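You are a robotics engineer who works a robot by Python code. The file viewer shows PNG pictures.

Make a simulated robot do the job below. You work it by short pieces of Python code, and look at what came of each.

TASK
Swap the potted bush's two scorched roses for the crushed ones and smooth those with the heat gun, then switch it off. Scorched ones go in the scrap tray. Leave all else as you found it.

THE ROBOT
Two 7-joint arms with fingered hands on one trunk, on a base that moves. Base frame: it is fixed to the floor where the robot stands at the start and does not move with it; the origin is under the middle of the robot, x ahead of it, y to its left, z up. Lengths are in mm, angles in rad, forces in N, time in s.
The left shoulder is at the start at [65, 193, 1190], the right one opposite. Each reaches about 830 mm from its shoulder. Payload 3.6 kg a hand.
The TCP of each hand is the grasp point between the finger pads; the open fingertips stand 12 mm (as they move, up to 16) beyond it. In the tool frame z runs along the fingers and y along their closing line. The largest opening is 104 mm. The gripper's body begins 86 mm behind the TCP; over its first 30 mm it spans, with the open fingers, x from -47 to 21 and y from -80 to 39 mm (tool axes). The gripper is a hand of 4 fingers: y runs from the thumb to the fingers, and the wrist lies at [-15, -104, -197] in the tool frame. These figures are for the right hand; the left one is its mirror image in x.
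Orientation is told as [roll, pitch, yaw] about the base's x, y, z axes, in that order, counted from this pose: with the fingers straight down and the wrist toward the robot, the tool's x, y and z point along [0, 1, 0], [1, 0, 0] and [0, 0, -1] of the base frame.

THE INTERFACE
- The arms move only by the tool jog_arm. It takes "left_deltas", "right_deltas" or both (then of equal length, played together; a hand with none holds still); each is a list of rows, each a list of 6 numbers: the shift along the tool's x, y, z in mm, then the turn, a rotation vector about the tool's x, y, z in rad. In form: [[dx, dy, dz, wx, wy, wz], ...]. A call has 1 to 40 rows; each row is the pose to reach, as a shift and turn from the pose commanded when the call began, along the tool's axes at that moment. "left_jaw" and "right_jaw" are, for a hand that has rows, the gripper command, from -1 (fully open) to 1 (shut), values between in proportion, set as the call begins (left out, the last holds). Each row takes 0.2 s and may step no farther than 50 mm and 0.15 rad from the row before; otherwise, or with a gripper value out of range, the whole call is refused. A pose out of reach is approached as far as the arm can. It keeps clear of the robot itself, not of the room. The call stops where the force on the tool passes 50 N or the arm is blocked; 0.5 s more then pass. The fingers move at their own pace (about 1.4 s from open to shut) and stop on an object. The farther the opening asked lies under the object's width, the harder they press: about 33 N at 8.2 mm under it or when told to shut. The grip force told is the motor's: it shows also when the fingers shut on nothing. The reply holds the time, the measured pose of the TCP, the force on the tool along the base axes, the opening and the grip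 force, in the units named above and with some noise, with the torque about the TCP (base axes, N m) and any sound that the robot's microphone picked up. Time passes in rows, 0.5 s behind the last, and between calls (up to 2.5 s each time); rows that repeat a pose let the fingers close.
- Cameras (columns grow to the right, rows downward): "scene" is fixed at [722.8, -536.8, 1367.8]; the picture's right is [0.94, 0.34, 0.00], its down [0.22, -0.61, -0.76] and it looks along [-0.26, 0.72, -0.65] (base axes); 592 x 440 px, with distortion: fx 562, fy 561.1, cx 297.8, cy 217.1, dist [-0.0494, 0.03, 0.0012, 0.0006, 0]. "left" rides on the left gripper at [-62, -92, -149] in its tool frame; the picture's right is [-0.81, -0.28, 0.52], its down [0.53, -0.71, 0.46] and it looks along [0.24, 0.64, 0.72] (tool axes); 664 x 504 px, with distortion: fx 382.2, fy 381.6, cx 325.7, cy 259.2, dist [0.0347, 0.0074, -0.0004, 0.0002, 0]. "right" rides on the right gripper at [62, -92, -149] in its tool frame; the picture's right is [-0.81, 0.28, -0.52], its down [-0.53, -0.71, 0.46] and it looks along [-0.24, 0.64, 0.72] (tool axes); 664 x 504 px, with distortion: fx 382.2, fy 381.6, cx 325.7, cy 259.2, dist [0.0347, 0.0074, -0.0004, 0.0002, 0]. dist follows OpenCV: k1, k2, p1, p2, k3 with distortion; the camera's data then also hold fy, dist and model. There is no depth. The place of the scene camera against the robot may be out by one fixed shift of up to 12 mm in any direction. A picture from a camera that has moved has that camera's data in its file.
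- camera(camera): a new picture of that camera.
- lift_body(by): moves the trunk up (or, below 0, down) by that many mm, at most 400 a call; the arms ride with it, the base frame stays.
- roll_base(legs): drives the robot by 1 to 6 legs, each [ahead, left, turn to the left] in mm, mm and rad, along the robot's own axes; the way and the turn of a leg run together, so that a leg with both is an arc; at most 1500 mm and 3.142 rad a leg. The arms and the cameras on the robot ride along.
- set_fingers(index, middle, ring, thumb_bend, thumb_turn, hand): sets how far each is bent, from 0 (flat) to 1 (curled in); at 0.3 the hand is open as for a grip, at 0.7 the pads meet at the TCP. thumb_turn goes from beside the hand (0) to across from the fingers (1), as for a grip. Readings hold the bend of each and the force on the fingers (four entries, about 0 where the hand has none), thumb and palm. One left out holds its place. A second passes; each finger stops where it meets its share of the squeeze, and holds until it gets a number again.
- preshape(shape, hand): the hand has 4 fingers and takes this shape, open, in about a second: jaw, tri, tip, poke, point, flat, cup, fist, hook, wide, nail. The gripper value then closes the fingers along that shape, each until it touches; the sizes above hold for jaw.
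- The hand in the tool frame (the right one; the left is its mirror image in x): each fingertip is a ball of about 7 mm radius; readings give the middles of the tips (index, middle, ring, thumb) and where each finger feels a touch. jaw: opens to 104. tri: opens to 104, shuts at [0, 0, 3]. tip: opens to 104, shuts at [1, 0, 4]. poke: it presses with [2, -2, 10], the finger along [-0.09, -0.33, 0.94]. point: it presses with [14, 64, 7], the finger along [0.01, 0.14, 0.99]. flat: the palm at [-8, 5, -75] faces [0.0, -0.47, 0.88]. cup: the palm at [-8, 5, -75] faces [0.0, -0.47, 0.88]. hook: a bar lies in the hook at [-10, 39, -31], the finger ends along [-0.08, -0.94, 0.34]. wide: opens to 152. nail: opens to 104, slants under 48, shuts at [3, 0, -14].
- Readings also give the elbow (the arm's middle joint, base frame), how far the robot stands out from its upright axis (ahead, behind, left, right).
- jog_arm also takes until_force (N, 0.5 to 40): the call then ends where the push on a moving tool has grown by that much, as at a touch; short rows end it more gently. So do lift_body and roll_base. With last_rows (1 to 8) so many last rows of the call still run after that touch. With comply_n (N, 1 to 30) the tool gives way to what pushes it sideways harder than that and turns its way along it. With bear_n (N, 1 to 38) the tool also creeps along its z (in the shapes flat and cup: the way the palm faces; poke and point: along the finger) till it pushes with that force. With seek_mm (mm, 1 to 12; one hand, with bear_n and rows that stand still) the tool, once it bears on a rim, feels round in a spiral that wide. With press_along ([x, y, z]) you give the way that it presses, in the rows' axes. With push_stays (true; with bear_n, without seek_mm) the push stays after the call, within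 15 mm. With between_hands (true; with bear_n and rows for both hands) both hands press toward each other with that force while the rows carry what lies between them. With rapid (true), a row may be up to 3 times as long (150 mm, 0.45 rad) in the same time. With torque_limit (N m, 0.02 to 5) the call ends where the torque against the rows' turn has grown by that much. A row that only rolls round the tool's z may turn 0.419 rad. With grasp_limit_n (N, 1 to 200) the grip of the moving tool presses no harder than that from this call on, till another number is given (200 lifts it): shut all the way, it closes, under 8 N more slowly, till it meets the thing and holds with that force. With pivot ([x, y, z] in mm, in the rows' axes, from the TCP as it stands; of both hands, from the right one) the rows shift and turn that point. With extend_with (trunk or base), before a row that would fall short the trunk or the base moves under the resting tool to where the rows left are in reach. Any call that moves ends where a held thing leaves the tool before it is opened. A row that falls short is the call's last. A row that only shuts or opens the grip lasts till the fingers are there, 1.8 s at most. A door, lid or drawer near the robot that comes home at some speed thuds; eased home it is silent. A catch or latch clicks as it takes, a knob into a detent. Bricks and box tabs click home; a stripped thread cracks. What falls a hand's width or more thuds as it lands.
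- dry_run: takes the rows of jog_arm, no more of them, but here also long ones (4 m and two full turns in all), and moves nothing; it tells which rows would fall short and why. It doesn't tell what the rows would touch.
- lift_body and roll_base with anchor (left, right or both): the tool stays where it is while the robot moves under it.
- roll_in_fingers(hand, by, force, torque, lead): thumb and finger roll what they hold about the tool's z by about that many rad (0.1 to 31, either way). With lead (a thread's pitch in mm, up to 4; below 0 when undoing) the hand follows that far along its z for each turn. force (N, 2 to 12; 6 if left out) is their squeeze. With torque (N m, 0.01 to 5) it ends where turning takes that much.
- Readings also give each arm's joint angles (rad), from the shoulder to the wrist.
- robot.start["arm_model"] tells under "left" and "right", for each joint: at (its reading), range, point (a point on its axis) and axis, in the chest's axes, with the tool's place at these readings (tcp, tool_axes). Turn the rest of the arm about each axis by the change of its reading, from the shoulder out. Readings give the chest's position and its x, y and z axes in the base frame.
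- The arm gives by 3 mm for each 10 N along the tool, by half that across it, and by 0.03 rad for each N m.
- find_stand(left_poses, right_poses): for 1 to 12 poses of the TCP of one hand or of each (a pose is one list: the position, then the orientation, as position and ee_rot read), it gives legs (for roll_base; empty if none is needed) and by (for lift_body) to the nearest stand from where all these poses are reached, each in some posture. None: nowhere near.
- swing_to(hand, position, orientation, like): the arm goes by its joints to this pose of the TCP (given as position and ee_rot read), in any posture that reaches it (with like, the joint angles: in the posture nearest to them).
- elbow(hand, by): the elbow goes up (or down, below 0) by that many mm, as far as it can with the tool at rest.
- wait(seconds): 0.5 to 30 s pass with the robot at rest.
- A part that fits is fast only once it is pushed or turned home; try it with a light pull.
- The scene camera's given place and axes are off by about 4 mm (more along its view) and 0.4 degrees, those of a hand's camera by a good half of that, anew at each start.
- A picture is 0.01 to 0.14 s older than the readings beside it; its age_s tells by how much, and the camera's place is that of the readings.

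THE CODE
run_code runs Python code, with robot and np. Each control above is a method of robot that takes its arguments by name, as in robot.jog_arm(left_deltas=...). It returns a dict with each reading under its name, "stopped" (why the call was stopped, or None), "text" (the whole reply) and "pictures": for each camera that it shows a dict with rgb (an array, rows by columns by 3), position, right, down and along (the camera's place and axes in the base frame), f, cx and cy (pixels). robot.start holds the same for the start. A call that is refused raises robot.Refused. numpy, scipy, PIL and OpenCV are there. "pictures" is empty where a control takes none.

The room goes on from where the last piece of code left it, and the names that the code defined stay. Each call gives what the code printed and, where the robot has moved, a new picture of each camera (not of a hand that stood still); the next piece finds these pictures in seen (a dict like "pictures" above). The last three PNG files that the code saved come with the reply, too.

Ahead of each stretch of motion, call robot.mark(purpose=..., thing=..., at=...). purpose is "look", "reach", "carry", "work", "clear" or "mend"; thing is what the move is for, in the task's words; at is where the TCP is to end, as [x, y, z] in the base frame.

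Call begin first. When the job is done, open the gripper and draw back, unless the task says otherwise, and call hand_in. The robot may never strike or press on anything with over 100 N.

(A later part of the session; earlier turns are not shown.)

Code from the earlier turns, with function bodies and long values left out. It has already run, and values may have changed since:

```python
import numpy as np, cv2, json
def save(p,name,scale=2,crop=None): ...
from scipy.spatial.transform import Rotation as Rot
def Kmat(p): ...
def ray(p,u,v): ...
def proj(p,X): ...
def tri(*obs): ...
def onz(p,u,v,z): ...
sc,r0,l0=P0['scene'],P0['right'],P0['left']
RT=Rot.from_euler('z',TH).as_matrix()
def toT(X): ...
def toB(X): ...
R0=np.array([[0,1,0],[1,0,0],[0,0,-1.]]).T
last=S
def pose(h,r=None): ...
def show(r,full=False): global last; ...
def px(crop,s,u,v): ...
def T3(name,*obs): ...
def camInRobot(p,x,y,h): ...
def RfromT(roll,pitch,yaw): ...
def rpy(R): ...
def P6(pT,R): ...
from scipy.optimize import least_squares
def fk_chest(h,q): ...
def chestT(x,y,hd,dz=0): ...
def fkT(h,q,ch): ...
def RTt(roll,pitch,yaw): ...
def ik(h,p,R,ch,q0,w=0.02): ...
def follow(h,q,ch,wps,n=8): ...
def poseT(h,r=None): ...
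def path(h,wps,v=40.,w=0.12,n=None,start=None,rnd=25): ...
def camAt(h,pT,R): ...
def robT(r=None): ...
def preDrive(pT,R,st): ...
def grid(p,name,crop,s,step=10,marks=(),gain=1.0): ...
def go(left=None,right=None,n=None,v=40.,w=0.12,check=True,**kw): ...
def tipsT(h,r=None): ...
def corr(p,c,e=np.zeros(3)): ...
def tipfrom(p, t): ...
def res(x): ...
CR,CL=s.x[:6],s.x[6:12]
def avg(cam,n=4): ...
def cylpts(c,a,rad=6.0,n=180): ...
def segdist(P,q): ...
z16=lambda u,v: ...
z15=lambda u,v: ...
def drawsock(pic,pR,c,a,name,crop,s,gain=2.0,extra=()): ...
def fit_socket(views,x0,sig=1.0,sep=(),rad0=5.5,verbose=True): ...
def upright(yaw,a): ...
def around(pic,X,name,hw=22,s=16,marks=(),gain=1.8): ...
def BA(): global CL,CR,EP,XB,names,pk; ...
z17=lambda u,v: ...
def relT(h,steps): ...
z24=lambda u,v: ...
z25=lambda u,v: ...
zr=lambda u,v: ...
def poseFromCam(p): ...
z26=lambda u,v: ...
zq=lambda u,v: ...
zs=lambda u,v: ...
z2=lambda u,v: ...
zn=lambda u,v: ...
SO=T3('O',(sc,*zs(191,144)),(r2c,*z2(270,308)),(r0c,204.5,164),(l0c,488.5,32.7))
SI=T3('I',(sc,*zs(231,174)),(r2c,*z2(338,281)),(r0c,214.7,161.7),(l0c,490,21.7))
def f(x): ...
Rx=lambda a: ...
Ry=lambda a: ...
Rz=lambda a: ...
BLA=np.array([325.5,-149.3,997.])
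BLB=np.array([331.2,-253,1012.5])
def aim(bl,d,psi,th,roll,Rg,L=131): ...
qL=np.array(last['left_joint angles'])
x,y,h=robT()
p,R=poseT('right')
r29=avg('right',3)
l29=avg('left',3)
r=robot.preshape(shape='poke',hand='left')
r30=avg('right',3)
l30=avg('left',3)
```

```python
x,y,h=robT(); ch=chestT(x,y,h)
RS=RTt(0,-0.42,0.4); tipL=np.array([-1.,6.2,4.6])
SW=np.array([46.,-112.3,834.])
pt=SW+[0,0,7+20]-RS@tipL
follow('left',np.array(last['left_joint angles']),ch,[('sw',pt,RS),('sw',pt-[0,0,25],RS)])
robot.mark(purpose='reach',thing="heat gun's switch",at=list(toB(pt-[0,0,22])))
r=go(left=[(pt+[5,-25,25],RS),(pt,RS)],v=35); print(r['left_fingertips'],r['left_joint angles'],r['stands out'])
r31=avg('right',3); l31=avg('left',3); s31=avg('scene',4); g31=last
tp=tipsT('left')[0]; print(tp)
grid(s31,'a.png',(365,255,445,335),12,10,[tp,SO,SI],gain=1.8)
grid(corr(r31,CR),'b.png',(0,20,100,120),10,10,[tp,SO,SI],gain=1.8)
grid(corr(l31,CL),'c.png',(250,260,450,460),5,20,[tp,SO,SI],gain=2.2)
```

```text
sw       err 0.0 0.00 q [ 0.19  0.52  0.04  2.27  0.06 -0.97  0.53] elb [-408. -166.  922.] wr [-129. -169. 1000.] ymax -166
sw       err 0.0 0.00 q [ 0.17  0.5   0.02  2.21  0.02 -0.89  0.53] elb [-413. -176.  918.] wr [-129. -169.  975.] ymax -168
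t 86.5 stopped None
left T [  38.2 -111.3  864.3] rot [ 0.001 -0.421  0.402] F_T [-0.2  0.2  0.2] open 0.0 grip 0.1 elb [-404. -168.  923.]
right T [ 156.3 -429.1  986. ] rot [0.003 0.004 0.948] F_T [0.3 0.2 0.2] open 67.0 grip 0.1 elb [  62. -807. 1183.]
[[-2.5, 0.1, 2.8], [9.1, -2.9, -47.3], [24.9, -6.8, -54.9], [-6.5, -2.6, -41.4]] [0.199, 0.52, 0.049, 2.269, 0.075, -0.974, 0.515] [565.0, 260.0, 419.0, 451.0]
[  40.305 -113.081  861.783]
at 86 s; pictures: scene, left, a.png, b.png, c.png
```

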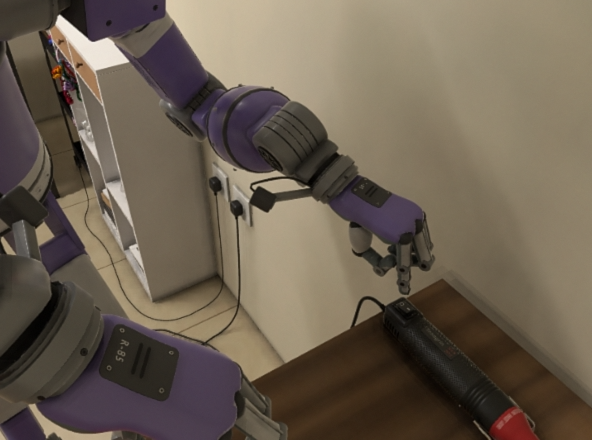

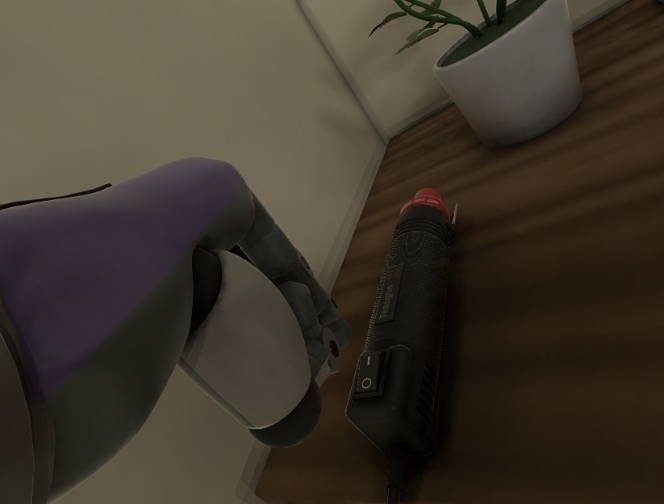

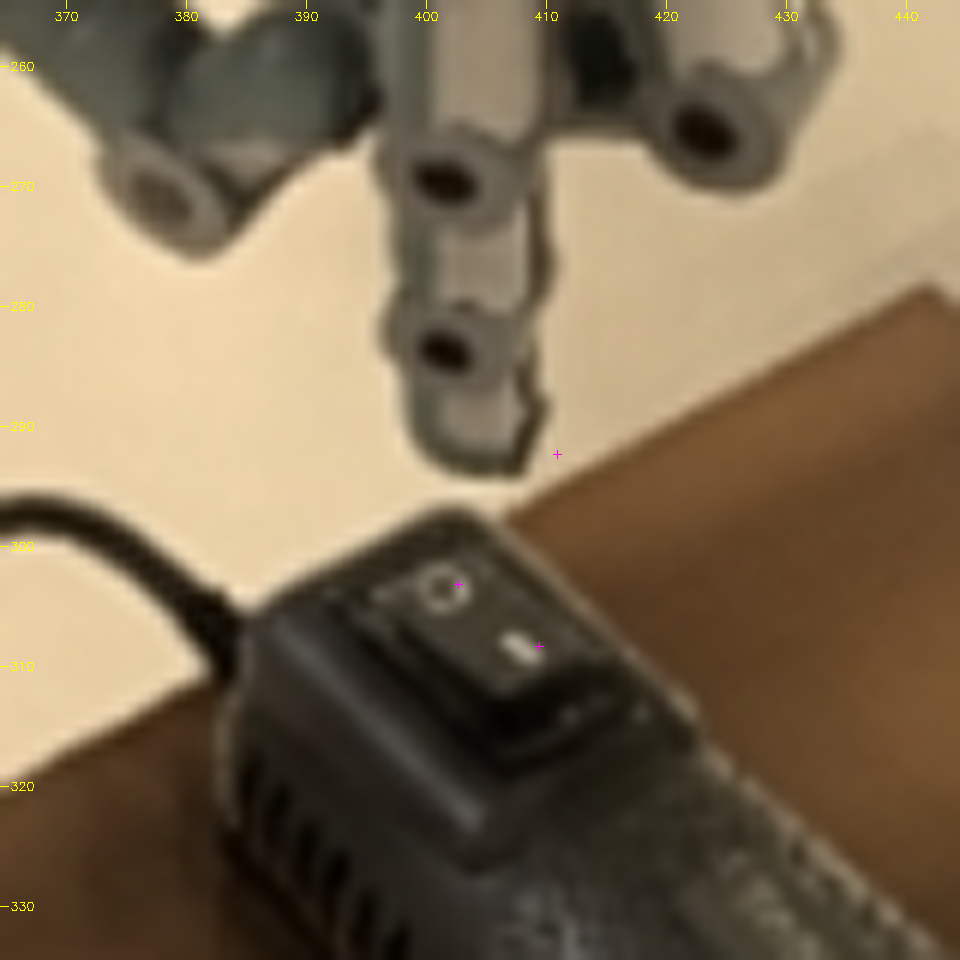

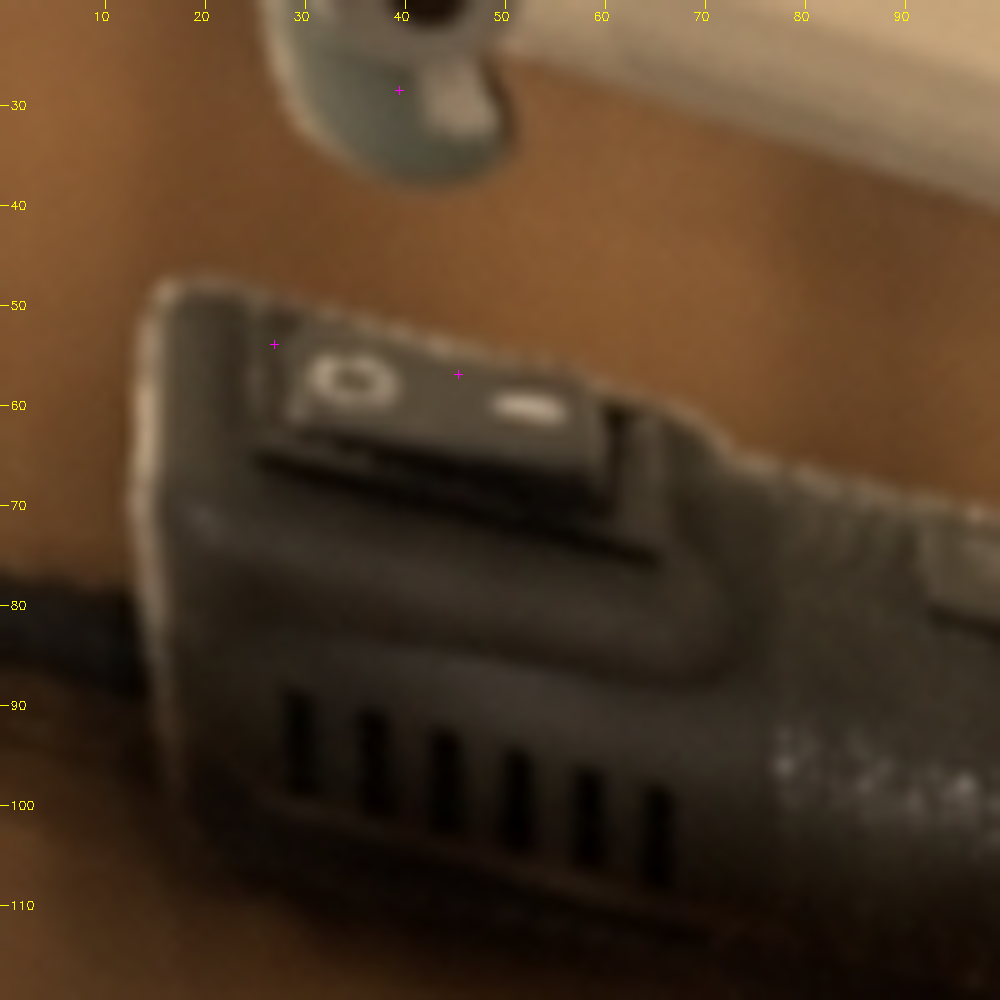

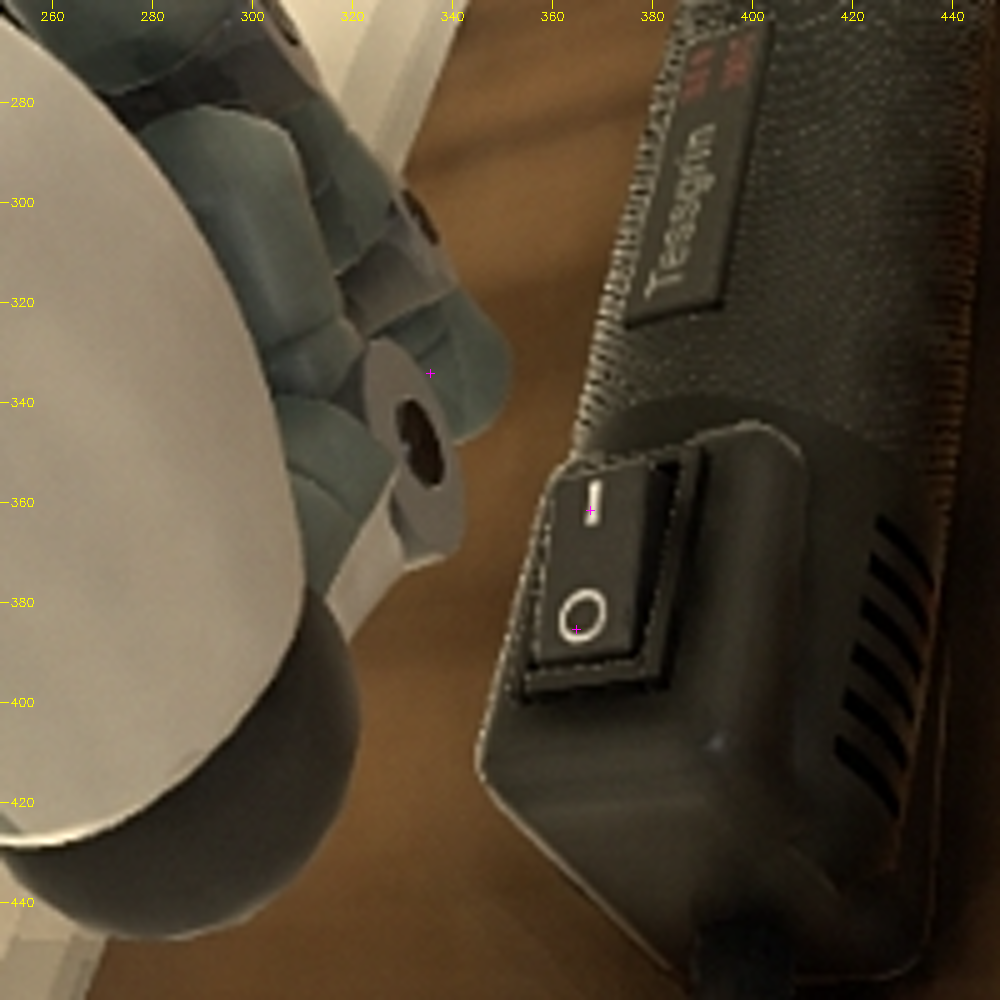

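```python
r31c,l31c=corr(r31,CR),corr(l31,CL)
zb=lambda u,v:px((0,20),10,u,v); zc=lambda u,v:px((250,260),5,u,v)
SO=T3('O',(r31c,*zb(354,382)),(l31c,*zc(582,615)))
SI=T3('I',(r31c,*zb(530,409)),(l31c,*zc(594,503)))
TP=T3('tip',(r31c,*zb(408,100)),(l31c,*zc(437,368)))
T3('rocker front right',(r31c,*zb(603,478)),(l31c,*zc(648,463)))
T3('rocker back right',(r31c,*zb(295,425)),(l31c,*zc(632,655)))
mk=[[X,-112,805] for X in(20,60,100,140,180,220,256)]
grid(r31c,'a.png',(0,30,280,180),4,20,mk,gain=1.8)
grid(l31c,'b.png',(330,170,500,504),3,20,mk,gain=2.2)
```

```text
O [  36.1 -110.1  829. ] [0.1, 0.1]
I [  48.4 -109.9  831. ] [0.1, 0.1]
tip [  40.9 -113.8  861.7] [0.0, 0.0]
rocker front right [  53.5 -114.8  829.8] [0.0, 0.0]
rocker back right [  32.1 -115.7  827.3] [0.1, 0.1]
at 86 s; pictures: a.png, b.png
```

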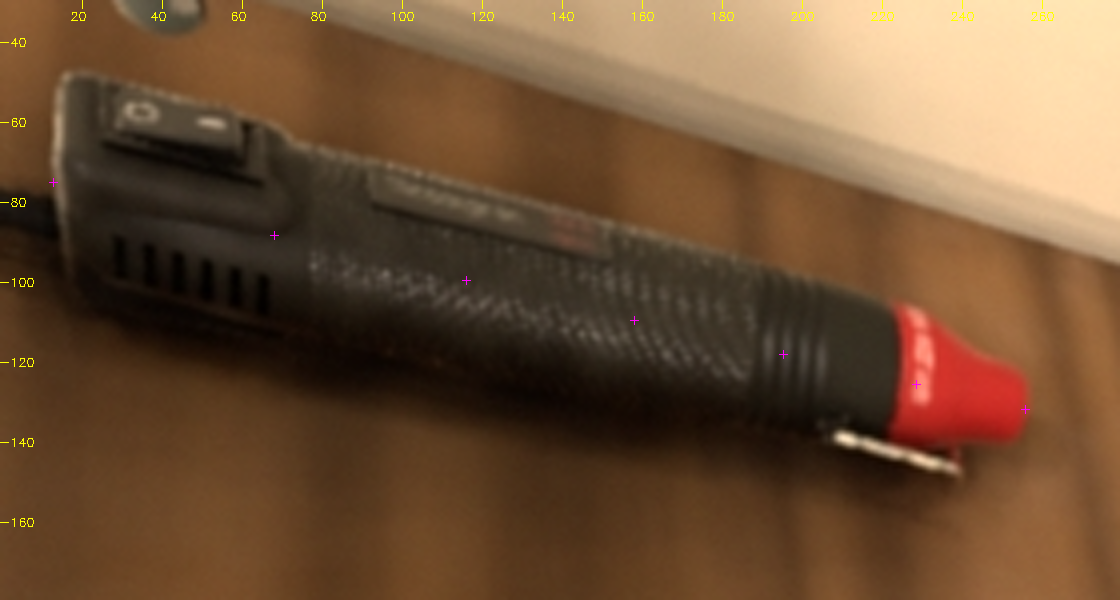

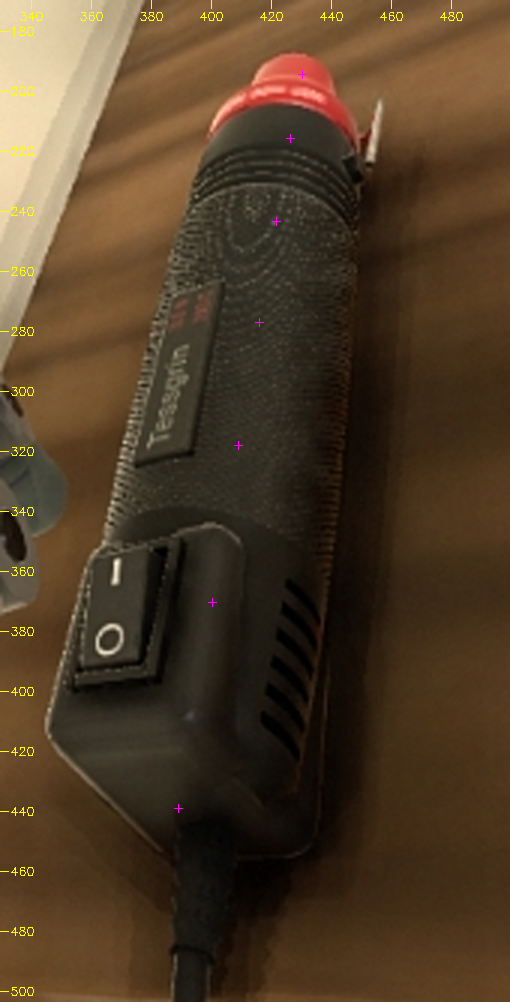

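```python
za=lambda u,v:px((0,30),4,u,v); zl=lambda u,v:px((330,170),3,u,v)
sil=[(l31c,zl(190,205)),(l31c,zl(150,365)),(l31c,zl(108,525)),(l31c,zl(358,240)),(l31c,zl(348,400)),(l31c,zl(335,560)),(r31c,za(310,147)),(r31c,za(560,200)),(r31c,za(760,260))]
def f(x):
    c=toB([100,x[0],x[1]]); a=RT@np.array([1,x[2],x[3]]); a/=np.linalg.norm(a); out=[x[3]/0.02*0.5]
    for pic,uv in sil:
        o,d=ray(pic,*uv); n=np.cross(d,a); n/=np.linalg.norm(n); out.append(abs((c-o)@n)-x[4])
    return out
s=least_squares(f,[-110,804,0,0,23]); print(s.x,np.round(s.fun,1))
NZ=T3('nozzle',(r31c,*za(1018,410)),(l31c,*zl(295,76)))
print('table z',T3('corner',(l31c,256,497),(corr(l0,CL),386,129),(corr(r0,CR),131,119)))
Rg=Ry(-0.40)@Rz(np.pi/2)@R0
q=follow('left',np.array(last['left_joint angles']),ch,[('up',[70,-112,900],RTt(0,-0.42,0.6)),('gup',[118,-110,880],Rg),('g',[125,-110,804],Rg),('lift',[110,-125,900],Rg)])
for th,roll,ps in((0.45,0.8,0.1),(0.6,1.1,0.1),(0.75,1.4,0.1)):
    follow('left',q,ch,[('A160',*aim(BLA,160,ps,th,roll,Rg)),('A70',*aim(BLA,70,ps,th,roll,Rg)),('B160',*aim(BLB,160,-0.15,th,roll,Rg)),('B70',*aim(BLB,70,-0.15,th,roll,Rg))])
```

```text
[-115.204  810.22     0.002    0.012   21.311] [ 0.3 -0.2 -0.1  0.4 -0.1  0.2 -0.2 -1.2  1.6 -0.5]
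nozzle [ 254.1 -111.3  805.1] [1.3, 1.3]
corner [  1.5   3.3 778.9] [1.1, 2.7, 1.9]
table z [  1.515   3.265 778.897]
up       err 0.0 0.00 q [ 0.42  0.37 -0.05  2.27 -0.15 -1.27  0.57] elb [-337. -194.  898.] wr [ -84. -199. 1037.] ymax -170
gup      err 0.0 0.00 q [ 0.76 -0.09  0.07  1.93 -0.6  -1.62  1.16] elb [-202. -302.  902.] wr [  27. -215. 1056.] ymax -212
g        err 0.0 0.00 q [ 0.68 -0.09  0.07  1.76 -0.59 -1.4   1.29] elb [-226. -307.  893.] wr [  34. -215.  980.] ymax -303
lift     err 0.0 0.00 q [ 0.77 -0.12  0.04  2.01 -0.63 -1.69  1.13] elb [-199. -309.  903.] wr [  19. -230. 1076.] ymax -308
A160     err 0.0 0.00 q [ 1.14 -0.08 -0.51  2.07 -1.4  -2.01  0.31] elb [-109. -290.  965.] wr [  24. -379. 1206.] ymax -289
A70      err 0.0 0.00 q [ 1.18 -0.11 -0.46  1.72 -1.28 -1.89  0.61] elb [ -98. -296.  975.] wr [ 105. -371. 1167.] ymax -290
B160     err 0.0 0.00 q [ 1.13 -0.12 -0.57  2.2  -1.29 -1.97  0.2 ] elb [-109. -305.  964.] wr [ -18. -401. 1221.] ymax -296
B70      err 0.0 0.00 q [ 1.14 -0.16 -0.55  1.87 -1.2  -1.85  0.5 ] elb [-105. -315.  967.] wr [  62. -414. 1182.] ymax -306
A160     err 0.0 0.00 q [ 1.22  0.05 -0.63  2.06 -1.28 -1.95  0.14] elb [-101. -248.  980.] wr [  25. -385. 1201.] ymax -248
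A70      err 0.0 0.00 q [ 1.21  0.02 -0.62  1.74 -1.21 -1.82  0.44] elb [-100. -257.  978.] wr [  99. -377. 1151.] ymax -248
B160     err 0.0 0.00 q [ 1.22  0.01 -0.68  2.2  -1.16 -1.91  0.06] elb [ -99. -263.  979.] wr [ -18. -407. 1217.] ymax -256
B70      err 0.0 0.00 q [ 1.19 -0.02 -0.7   1.9  -1.12 -1.77  0.35] elb [-103. -273.  972.] wr [  55. -418. 1166.] ymax -264
A160     err 0.0 0.00 q [ 1.26  0.15 -0.67  2.1  -1.1  -1.8  -0.04] elb [-102. -217.  990.] wr [  17. -372. 1204.] ymax -217
A70      err 0.0 0.00 q [ 1.22  0.14 -0.69  1.82 -1.09 -1.67  0.24] elb [-109. -223.  979.] wr [  83. -366. 1142.] ymax -217
B160     err 0.0 0.00 q [ 1.27  0.11 -0.71  2.23 -0.96 -1.77 -0.1 ] elb [ -96. -231.  991.] wr [ -23. -393. 1219.] ymax -222
B70      err 0.0 0.00 q [ 1.21  0.1  -0.76  1.97 -0.99 -1.62  0.17] elb [-109. -237.  975.] wr [  43. -403. 1158.] ymax -231
at 86 s; pictures: none, as the robot has not moved
```

```python
dx,dy=SI[0]+1.0-TP[0],SI[1]-TP[1]
robot.mark(purpose='work',thing='heat gun: switch it on',at=list(toB(poseT('left')[0]+[dx,dy,-27])))
steps=[[dx*0.6,dy*0.6,-5],[dx,dy,-11],[dx,dy,-16],[dx,dy,-20]]+[[dx,dy,-z] for z in(22.5,24.5,26.5,28.5,30.5,32)]+[[dx,dy,-24],[dx,dy,-12]]
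r=robot.jog_arm(left_deltas=relT('left',steps),until_force=8,last_rows=2); show(r); print(r['text'])
r32=avg('right',2); l32=avg('left',2)
grid(r32,'a.png',(0,20,100,120),9,10,gain=1.8)
grid(l32,'b.png',(280,280,440,440),5,20,gain=2.2)
```

```text
t 89.8 stopped None
left T [  46.5 -109.5  850.3] rot [ 0.002 -0.422  0.402] F_T [-0.8 -0.6 -0.1] open 0.0 grip 0.1 elb [-403. -173.  918.]
right T [ 156.2 -429.1  986.1] rot [0.003 0.002 0.948] F_T [ 0.3  0.4 -0.3] open 67.0 grip 0.1 elb [  62. -807. 1183.]
  >> heard: click
time_s: 89.8
left_position: [702.1, -62.4, 850.3]
left_ee_rot: [0.002, -0.422, -0.245]
left_force: [-1.0, 0.0, -0.1]
left_moment: [0.02, -0.01, 0.04]
left_opening: 0.0
left_grasp_force: 0.1
left_shape: poke
left_bend: [0.71, 0.93, 0.95, 1.0, 1.0]
left_finger forces: [0.0, 0.1, 0.1, 0.0, 0.1, 0.0]
left_fingertips: [[-2.5, 0.1, 2.8], [9.1, -2.9, -47.3], [24.9, -6.8, -54.9], [-6.5, -2.6, -41.4]]
left_joint angles: [0.215, 0.501, 0.03, 2.213, 0.056, -0.934, 0.508]
left_elbow: [305.8, 158.0, 918.2]
right_position: [597.0, -383.5, 986.1]
right_ee_rot: [0.003, 0.002, 0.301]
right_force: [0.5, 0.1, -0.3]
right_moment: [-0.01, -0.03, 0.02]
right_opening: 67.0
right_grasp_force: 0.1
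right_shape: tri
right_bend: [0.44, 0.44, 0.95, 0.45, 0.99]
right_finger forces: [0.1, 0.0, 0.1, 0.0, 0.0, 0.0]
right_fingertips: [[8.5, 41.9, 4.1], [-7.6, 41.0, 3.7], [-25.5, -7.0, -55.8], [-0.3, -42.5, 2.6]]
right_joint angles: [2.021, 0.771, -1.578, 2.018, -1.962, 1.028, -2.47]
right_elbow: [293.8, -627.9, 1182.7]
left joints allow a turn about the tool's z of: [1.047, -1.571]
trunk travel left (down, up): [-422.0, 114.0]
robot x, y, heading: [152.8, -149.5, -0.387]
stands out: [565.0, 260.0, 413.0, 451.0]
chest position: [195.9, -169.3, 1199.0]
chest axes: [[0.8312, -0.3355, -0.4433], [0.3743, 0.9273, 0.0], [0.4111, -0.1659, 0.8964]]
heard: click
stops so far: 1
at 90 s; pictures: scene, left, a.png, b.png
```

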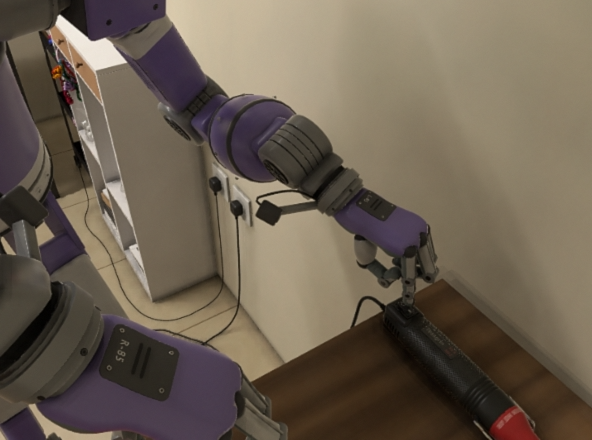

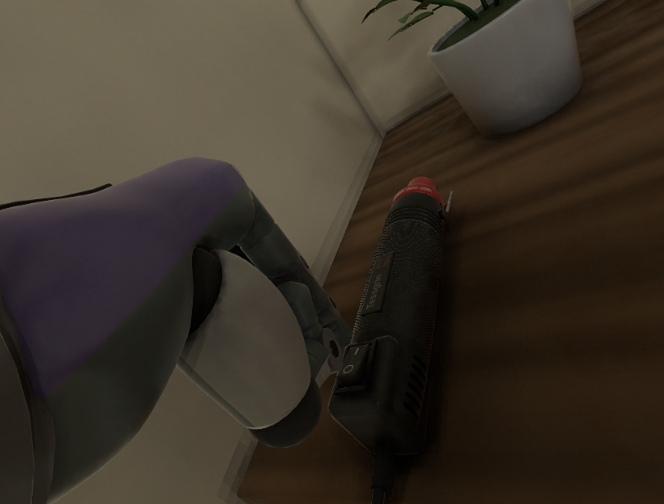

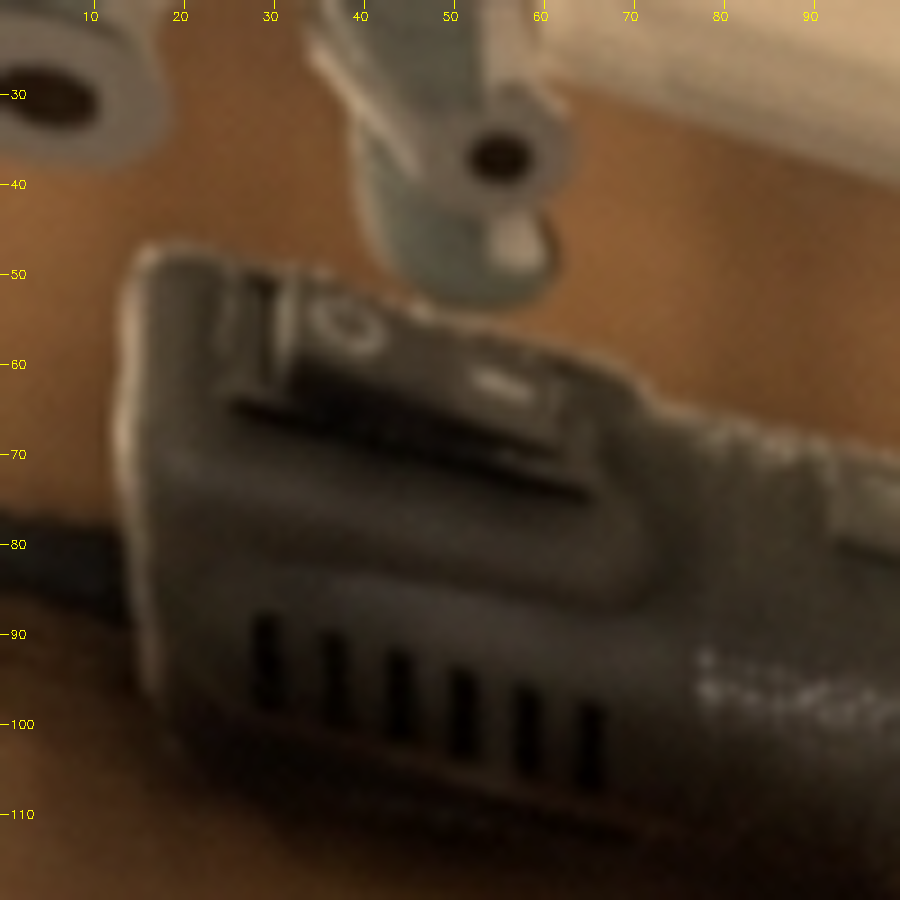

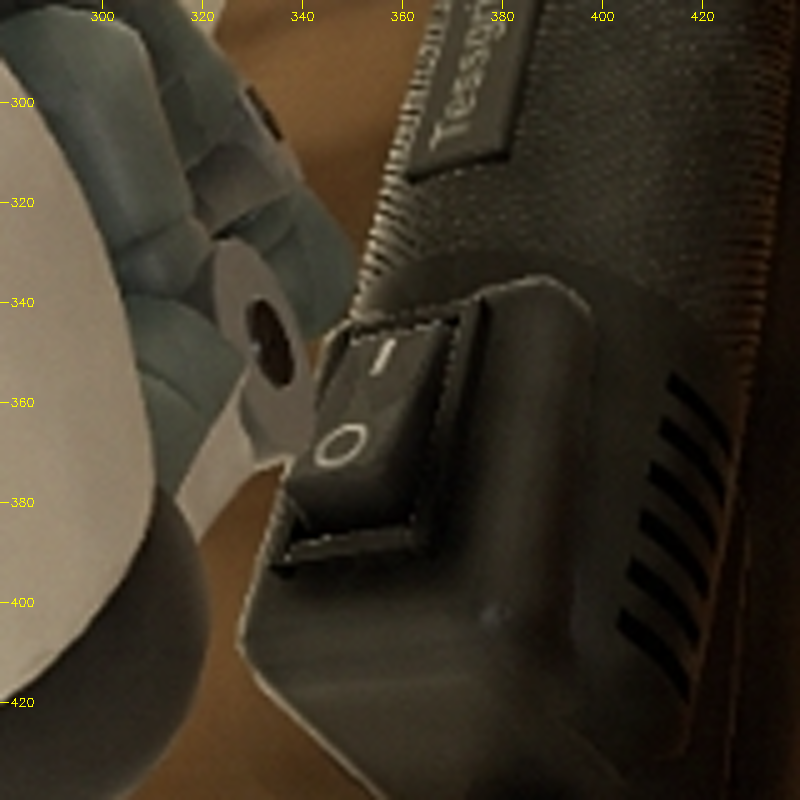

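```python
w=robot.wait(seconds=1.0); print([l for l in w['text'].split('\n') if not l.startswith(('left','right','chest'))])
s33=avg('scene',5); r33=avg('right',3)
grid(s33,'a.png',(190,150,280,240),10,20,gain=1.6)
grid(s33,'b.png',(100,140,420,440),3,20,gain=1.5)
grid(r33,'c.png',(180,70,380,190),5,20,gain=1.4)
```

```text
['time_s: 90.8', 'trunk travel left (down, up): [-422.0, 114.0]', 'robot x, y, heading: [152.9, -149.5, -0.387]', 'stands out: [565.0, 260.0, 413.0, 451.0]', 'stops so far: 1']
at 91 s; pictures: scene, a.png, b.png, c.png
```

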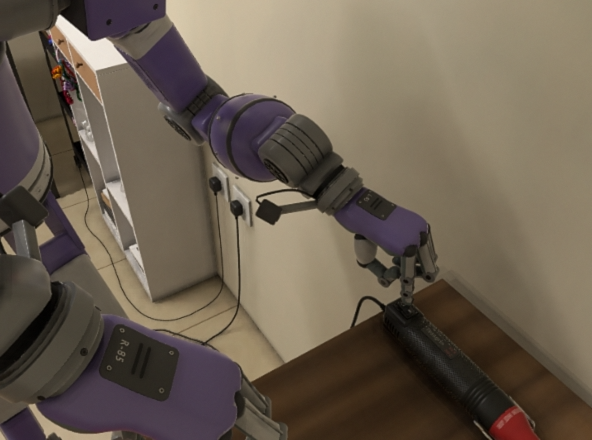

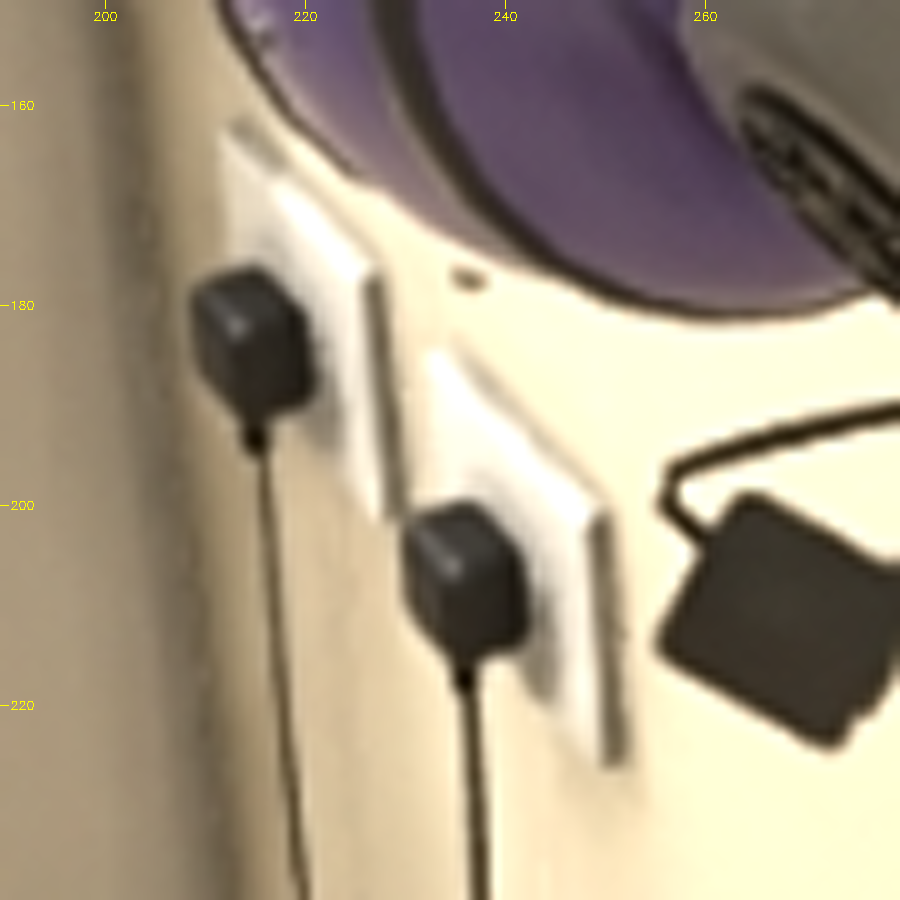

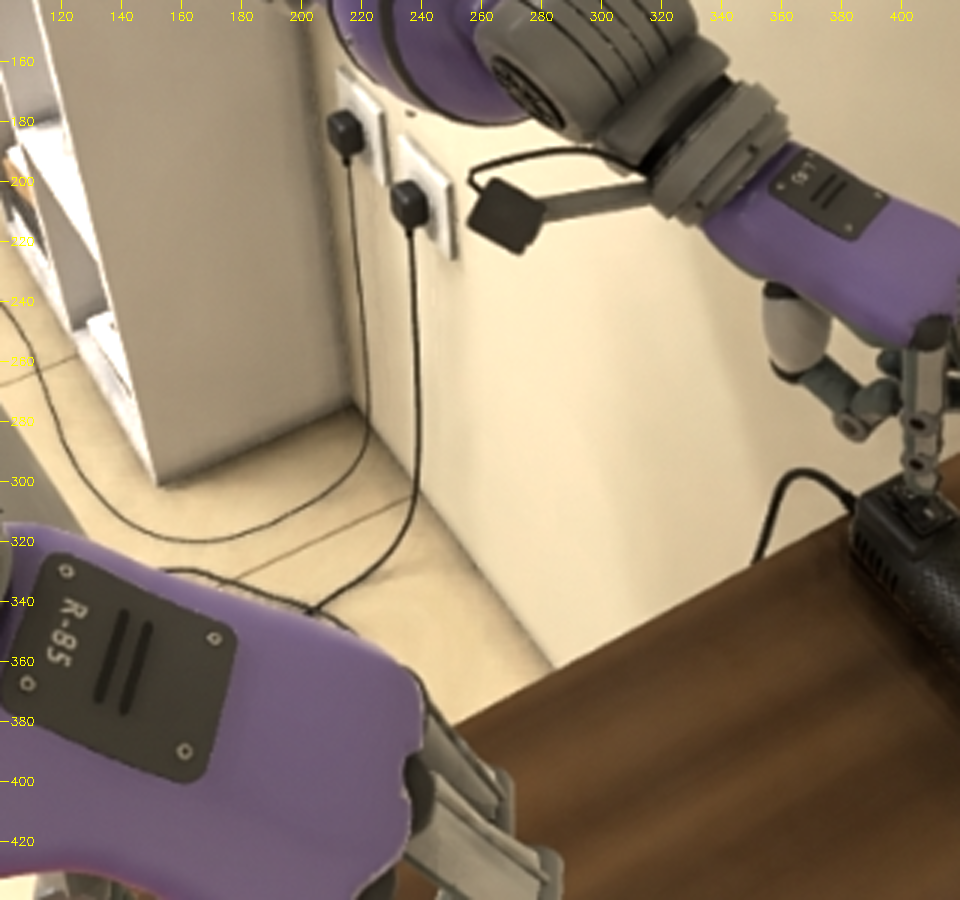

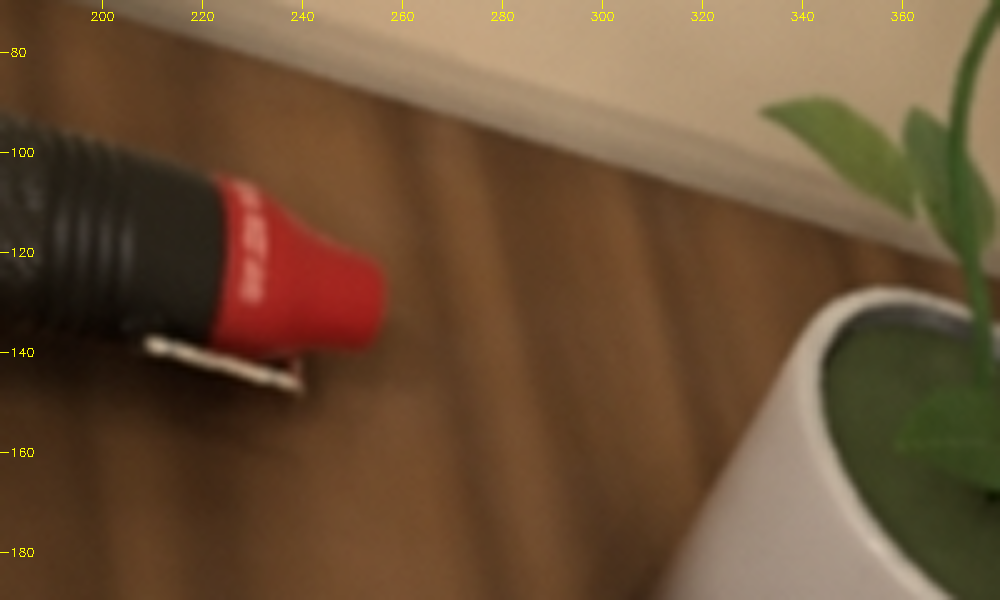

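```python
GG=np.array([130.,-110.3,805.])
robot.mark(purpose='reach',thing='heat gun',at=list(toB(GG)))
r=go(left=[([60,-110,880],RTt(0,-0.42,0.65)),([112,-110.3,872],Rg)],v=40,w=0.13)
r=robot.preshape(shape='jaw',hand='left'); show(r); print(r['left_fingertips'],r['left_joint angles'])
l34=avg('left',2); r34=avg('right',2)
mk=[[X,-110,803.5] for X in(20,60,100,140,180,220,255)]
grid(corr(l34,CL),'a.png',(100,150,664,504),2,40,mk+tipsT('left'),gain=2.0)
```

```text
t 93.7 stopped None
left T [ 112.7 -110.9  873.2] rot [-0.398  0.     1.569] F_T [ 0.8 -1.2 -0.2] open 0.0 grip 0.1 elb [-229. -225.  905.]
right T [ 156.2 -429.1  986.1] rot [0.003 0.004 0.948] F_T [-0.2 -0.1 -1. ] open 67.0 grip 0.1 elb [  62. -807. 1183.]
t 94.6 stopped None
left T [ 112.5 -110.4  872. ] rot [-0.398  0.002  1.569] F_T [-0.1 -0.4  0.8] open 92.0 grip 0.0 elb [-228. -227.  904.]
right T [ 156.2 -429.1  986. ] rot [0.003 0.004 0.948] F_T [0.1 0.2 0.3] open 67.0 grip 0.1 elb [  62. -807. 1183.]
[[-5.1, 53.2, 3.7], [11.5, 51.9, 4.6], [28.3, 50.6, 1.9], [0.0, -55.8, 1.9]] [0.754, 0.19, -0.147, 1.939, -0.375, -1.742, 1.426]
at 95 s; pictures: scene, left, a.png
```

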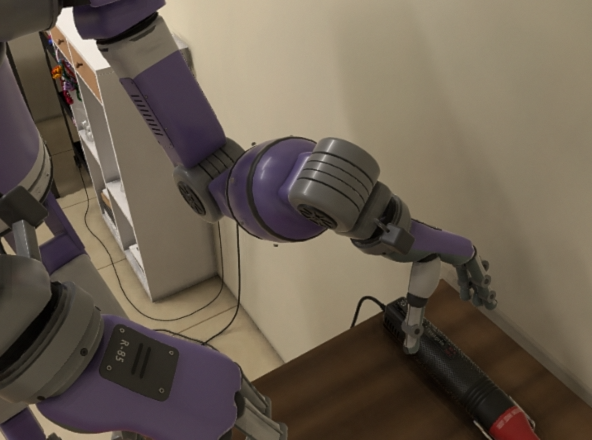

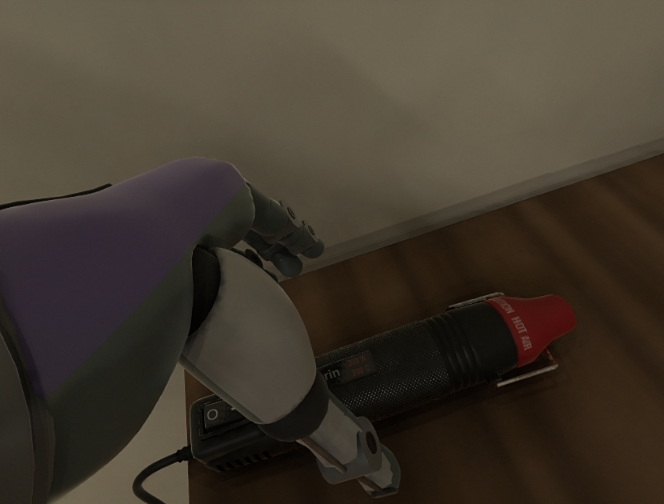

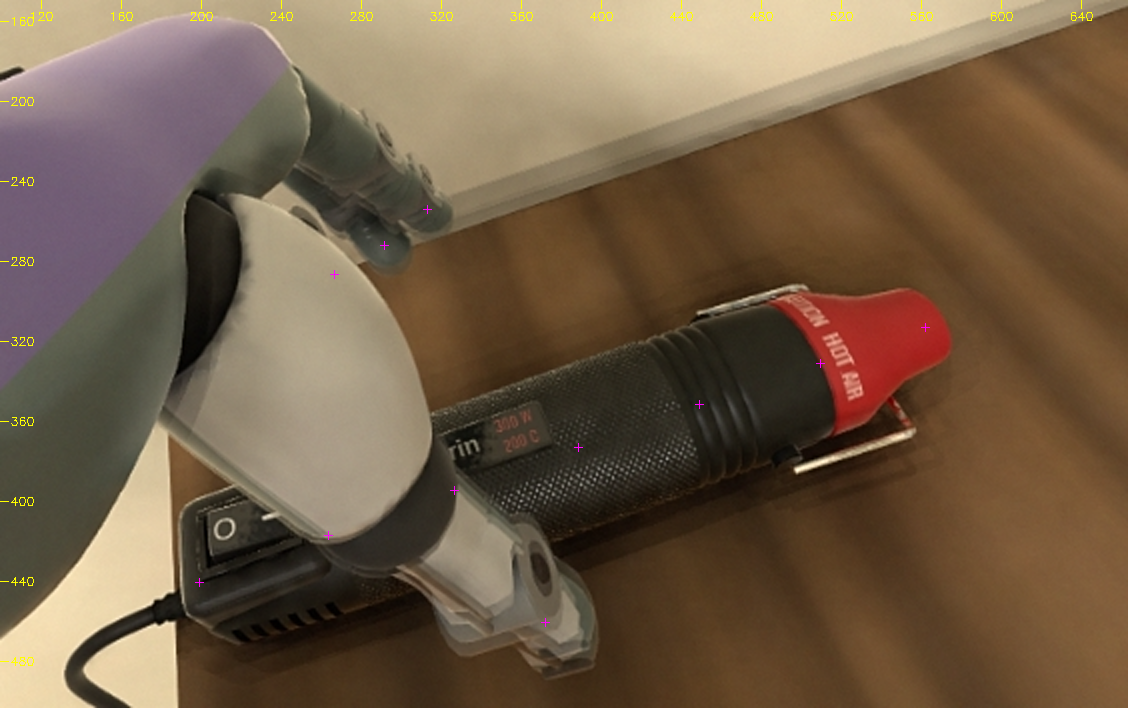

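```python
r=go(left=[(GG+[-3,0,20],Rg),(GG,Rg)],v=25,left_jaw=-0.5)
r=robot.jog_arm(left_deltas=[[0]*6],left_jaw=1,grasp_limit_n=35); show(r); print(r['left_fingertips'],r['left_finger forces'])
gG=r; l35=avg('left',2)
for pp,ya,pi in(([270,-410,985],1.05,-0.15),([285,-410,985],1.15,-0.2),([280,-420,1000],1.1,-0.15)):
    print(pp,proj(camAt('right',pp,RTt(0,pi,ya)),[toB(BLA),toB(BLB),toB(BLA+[-110,0,100]),toB(BLB+[-110,15,100])]).round(0).tolist())
for bl,ps in((BLA,0.05),(BLB,-0.15)):
    for d in(160,80):
        p,R=aim(bl,d,ps,0.7,1.3,Rg,L=128); print('TCP',p.round(0),'cam',(p+R@[-62,-92,-149]).round(0),'wrist',(p+R@[15,-104,-197]).round(0),'bloom px',proj(camAt('left',p,R),toB(bl)).round(0))
grid(corr(l35,CL),'a.png',(100,150,664,504),2,40,mk+tipsT('left'),gain=2.0)
```

```text
t 96.3 stopped None
left T [ 129.5 -110.5  806.4] rot [-0.398  0.     1.569] F_T [ 0.2  0.9 -0.4] open 76.0 grip 0.0 elb [-239. -221.  900.]
right T [ 156.1 -429.   986.1] rot [0.003 0.002 0.948] F_T [-0.6  0.5  0.4] open 67.0 grip 0.0 elb [  62. -807. 1183.]
t 98.6 stopped None
left T [ 129.4 -110.3  804.1] rot [-0.4    0.     1.567] F_T [0.  0.  1.2] open 35.8 grip 32.6 elb [-240. -220.  901.]
right T [ 156.2 -428.9  986. ] rot [0.003 0.004 0.948] F_T [-0.2 -0.4 -0.7] open 67.0 grip 0.1 elb [  62. -807. 1183.]
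[[-6.2, 26.8, 4.8], [10.4, 26.2, 4.5], [28.3, 25.6, 0.1], [-1.7, -28.2, 3.6]] [17.4, 10.0, 4.2, 0.0, 29.9, 0.0]
[270, -410, 985] [[313.0, 61.0], [361.0, 125.0], [244.0, -201.0], [301.0, -188.0]]
[285, -410, 985] [[316.0, 82.0], [357.0, 137.0], [257.0, -159.0], [299.0, -162.0]]
[280, -420, 1000] [[306.0, 73.0], [344.0, 133.0], [237.0, -165.0], [277.0, -151.0]]
TCP [ 106. -160. 1183.] cam [  85. -342. 1148.] wrist [  12. -362. 1200.] bloom px [906. 142.]
TCP [ 167. -157. 1131.] cam [ 146. -339. 1097.] wrist [  73. -359. 1149.] bloom px [735. 197.]
TCP [ 113. -220. 1198.] cam [  57. -394. 1164.] wrist [ -18. -399. 1216.] bloom px [906. 142.]
TCP [ 174. -229. 1146.] cam [ 117. -403. 1112.] wrist [  42. -409. 1164.] bloom px [735. 197.]
at 99 s; pictures: scene, left, a.png
```

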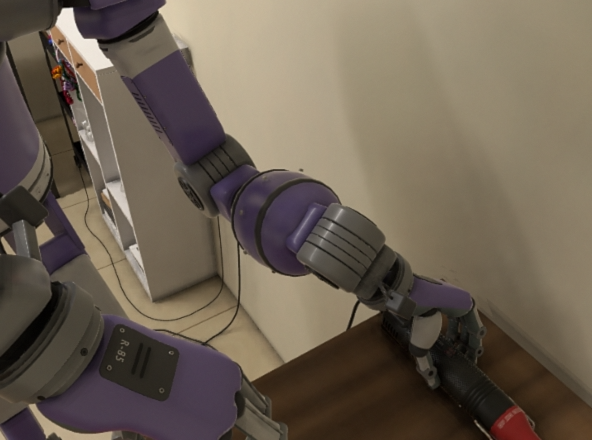

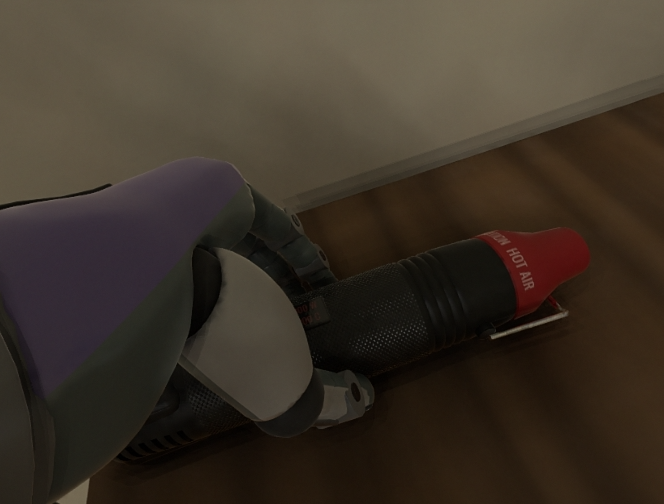

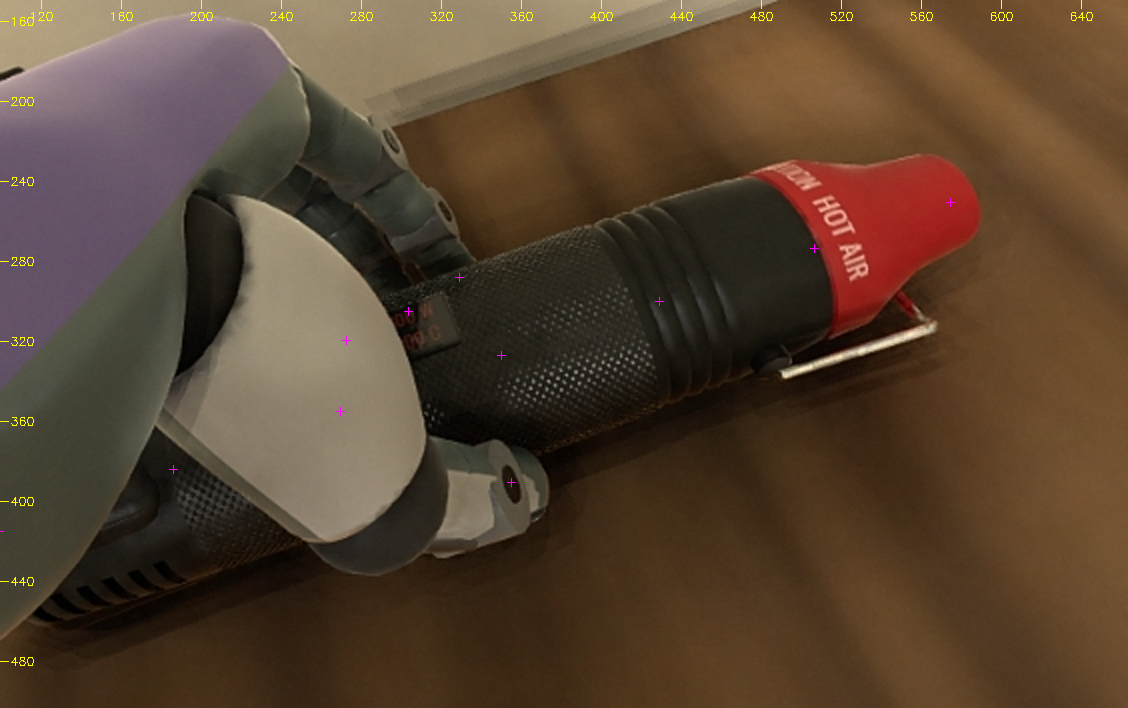

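```python
robot.mark(purpose='carry',thing='heat gun to the left crushed rose',at=list(toB(aim(BLA,160,-0.12,0.7,1.3,Rg,L=128)[0])))
r=go(left=[([126,-110,850],Rg),([70,-112,920],Rg)],right=[([275,-412,995],RTt(0,-0.15,1.08))],v=32); print(r['left_fingertips'],r['left_finger forces'],r['left_moment'])
l36=avg('left',2); r36=avg('right',4)
p,R=poseT('left'); pg,Rg_=poseT('left',gG)
gunpts=[Rg_.T@(np.array(m)-pg) for m in mk]
grid(corr(l36,CL),'a.png',(100,150,664,504),2,40,[p+R@q for q in gunpts],gain=2.0)
grid(r36,'b.png',(260,20,420,180),6,20,gain=1.3)
```

```text
NOT RUN: right hand would fall short: row 6 (row 6: joint 7 at its end (1 is at the shoulder); short by 10.0 mm and 0.017 rad; another posture of the arm reaches the last pose; with extend_with the robot looks for a place from which the rows are in reach)
left fingertips at the last pose, as now bent (base frame): [[743.0, -63.0, 920.0], [729.0, -54.0, 913.0], [715.0, -44.0, 910.0], [706.0, -104.0, 919.0]]
right fingertips at the last pose, as now bent (base frame): [[736.0, -415.0, 998.0], [743.0, -431.0, 998.0], [699.0, -470.0, 1049.0], [665.0, -458.0, 986.0]]
Traceback (most recent call last):
  File "code67", line 3, in <module>
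    r=go(left=[([126,-110,850],Rg),([70,-112,920],Rg)],right=[([275,-412,995],RTt(0,-0.15,1.08))],v=32); print(r['left_fingertips'],r['left_finger forces'],r['left_moment'])
                                                                                                               ~^^^^^^^^^^^^^^^^^^^
TypeError: 'NoneType' object is not subscriptable
at 99 s; pictures: scene
```

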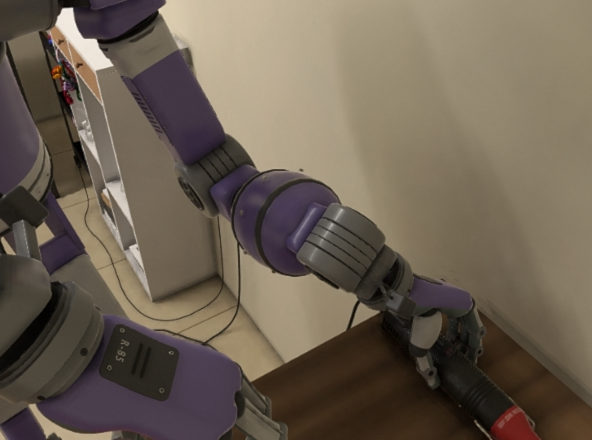

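```python
ob=([272,-410,992],RTt(0,-0.15,0.88))
print(proj(camAt('right',*ob),[toB(BLA),toB(BLB)]).round(0),toT(camAt('right',*ob)['position']))
r=go(left=[([126,-110,850],Rg),([70,-112,920],Rg)],right=[ob],v=32)
if r:
    print(r['left_fingertips'],r['left_finger forces'],r['left_moment'])
    l36=avg('left',2); r36=avg('right',4)
    p,R=poseT('left'); pg,Rg_=poseT('left',gG)
    gunpts=[Rg_.T@(np.array(m)-pg) for m in mk]
    grid(corr(l36,CL),'a.png',(100,150,664,504),2,40,[p+R@q for q in gunpts],gain=2.0)
    grid(r36,'b.png',(240,20,420,180),6,20,gain=1.3)
```

```text
[[261.  40.]
 [321. 111.]] [ 152.068 -457.77  1125.579]
t 100.4 stopped None
left T [  72.4 -112.1  921.8] rot [-0.402  0.002  1.577] F_T [ 0.4  0.3 -3.3] open 34.7 grip 32.6 elb [-238. -200.  908.]
right T [ 269.8 -410.8  992.2] rot [ 0.002 -0.154  0.877] F_T [0.3 0.4 0.6] open 67.0 grip 0.2 elb [  70. -782. 1172.]
[[-6.2, 26.8, 4.8], [10.4, 26.2, 4.5], [28.3, 25.6, 0.1], [-0.9, -27.6, 2.9]] [17.2, 10.4, 5.4, 0.0, 31.5, 0.1] [-0.06, -0.08, -0.02]
at 100 s; pictures: scene, right, left, a.png, b.png
```

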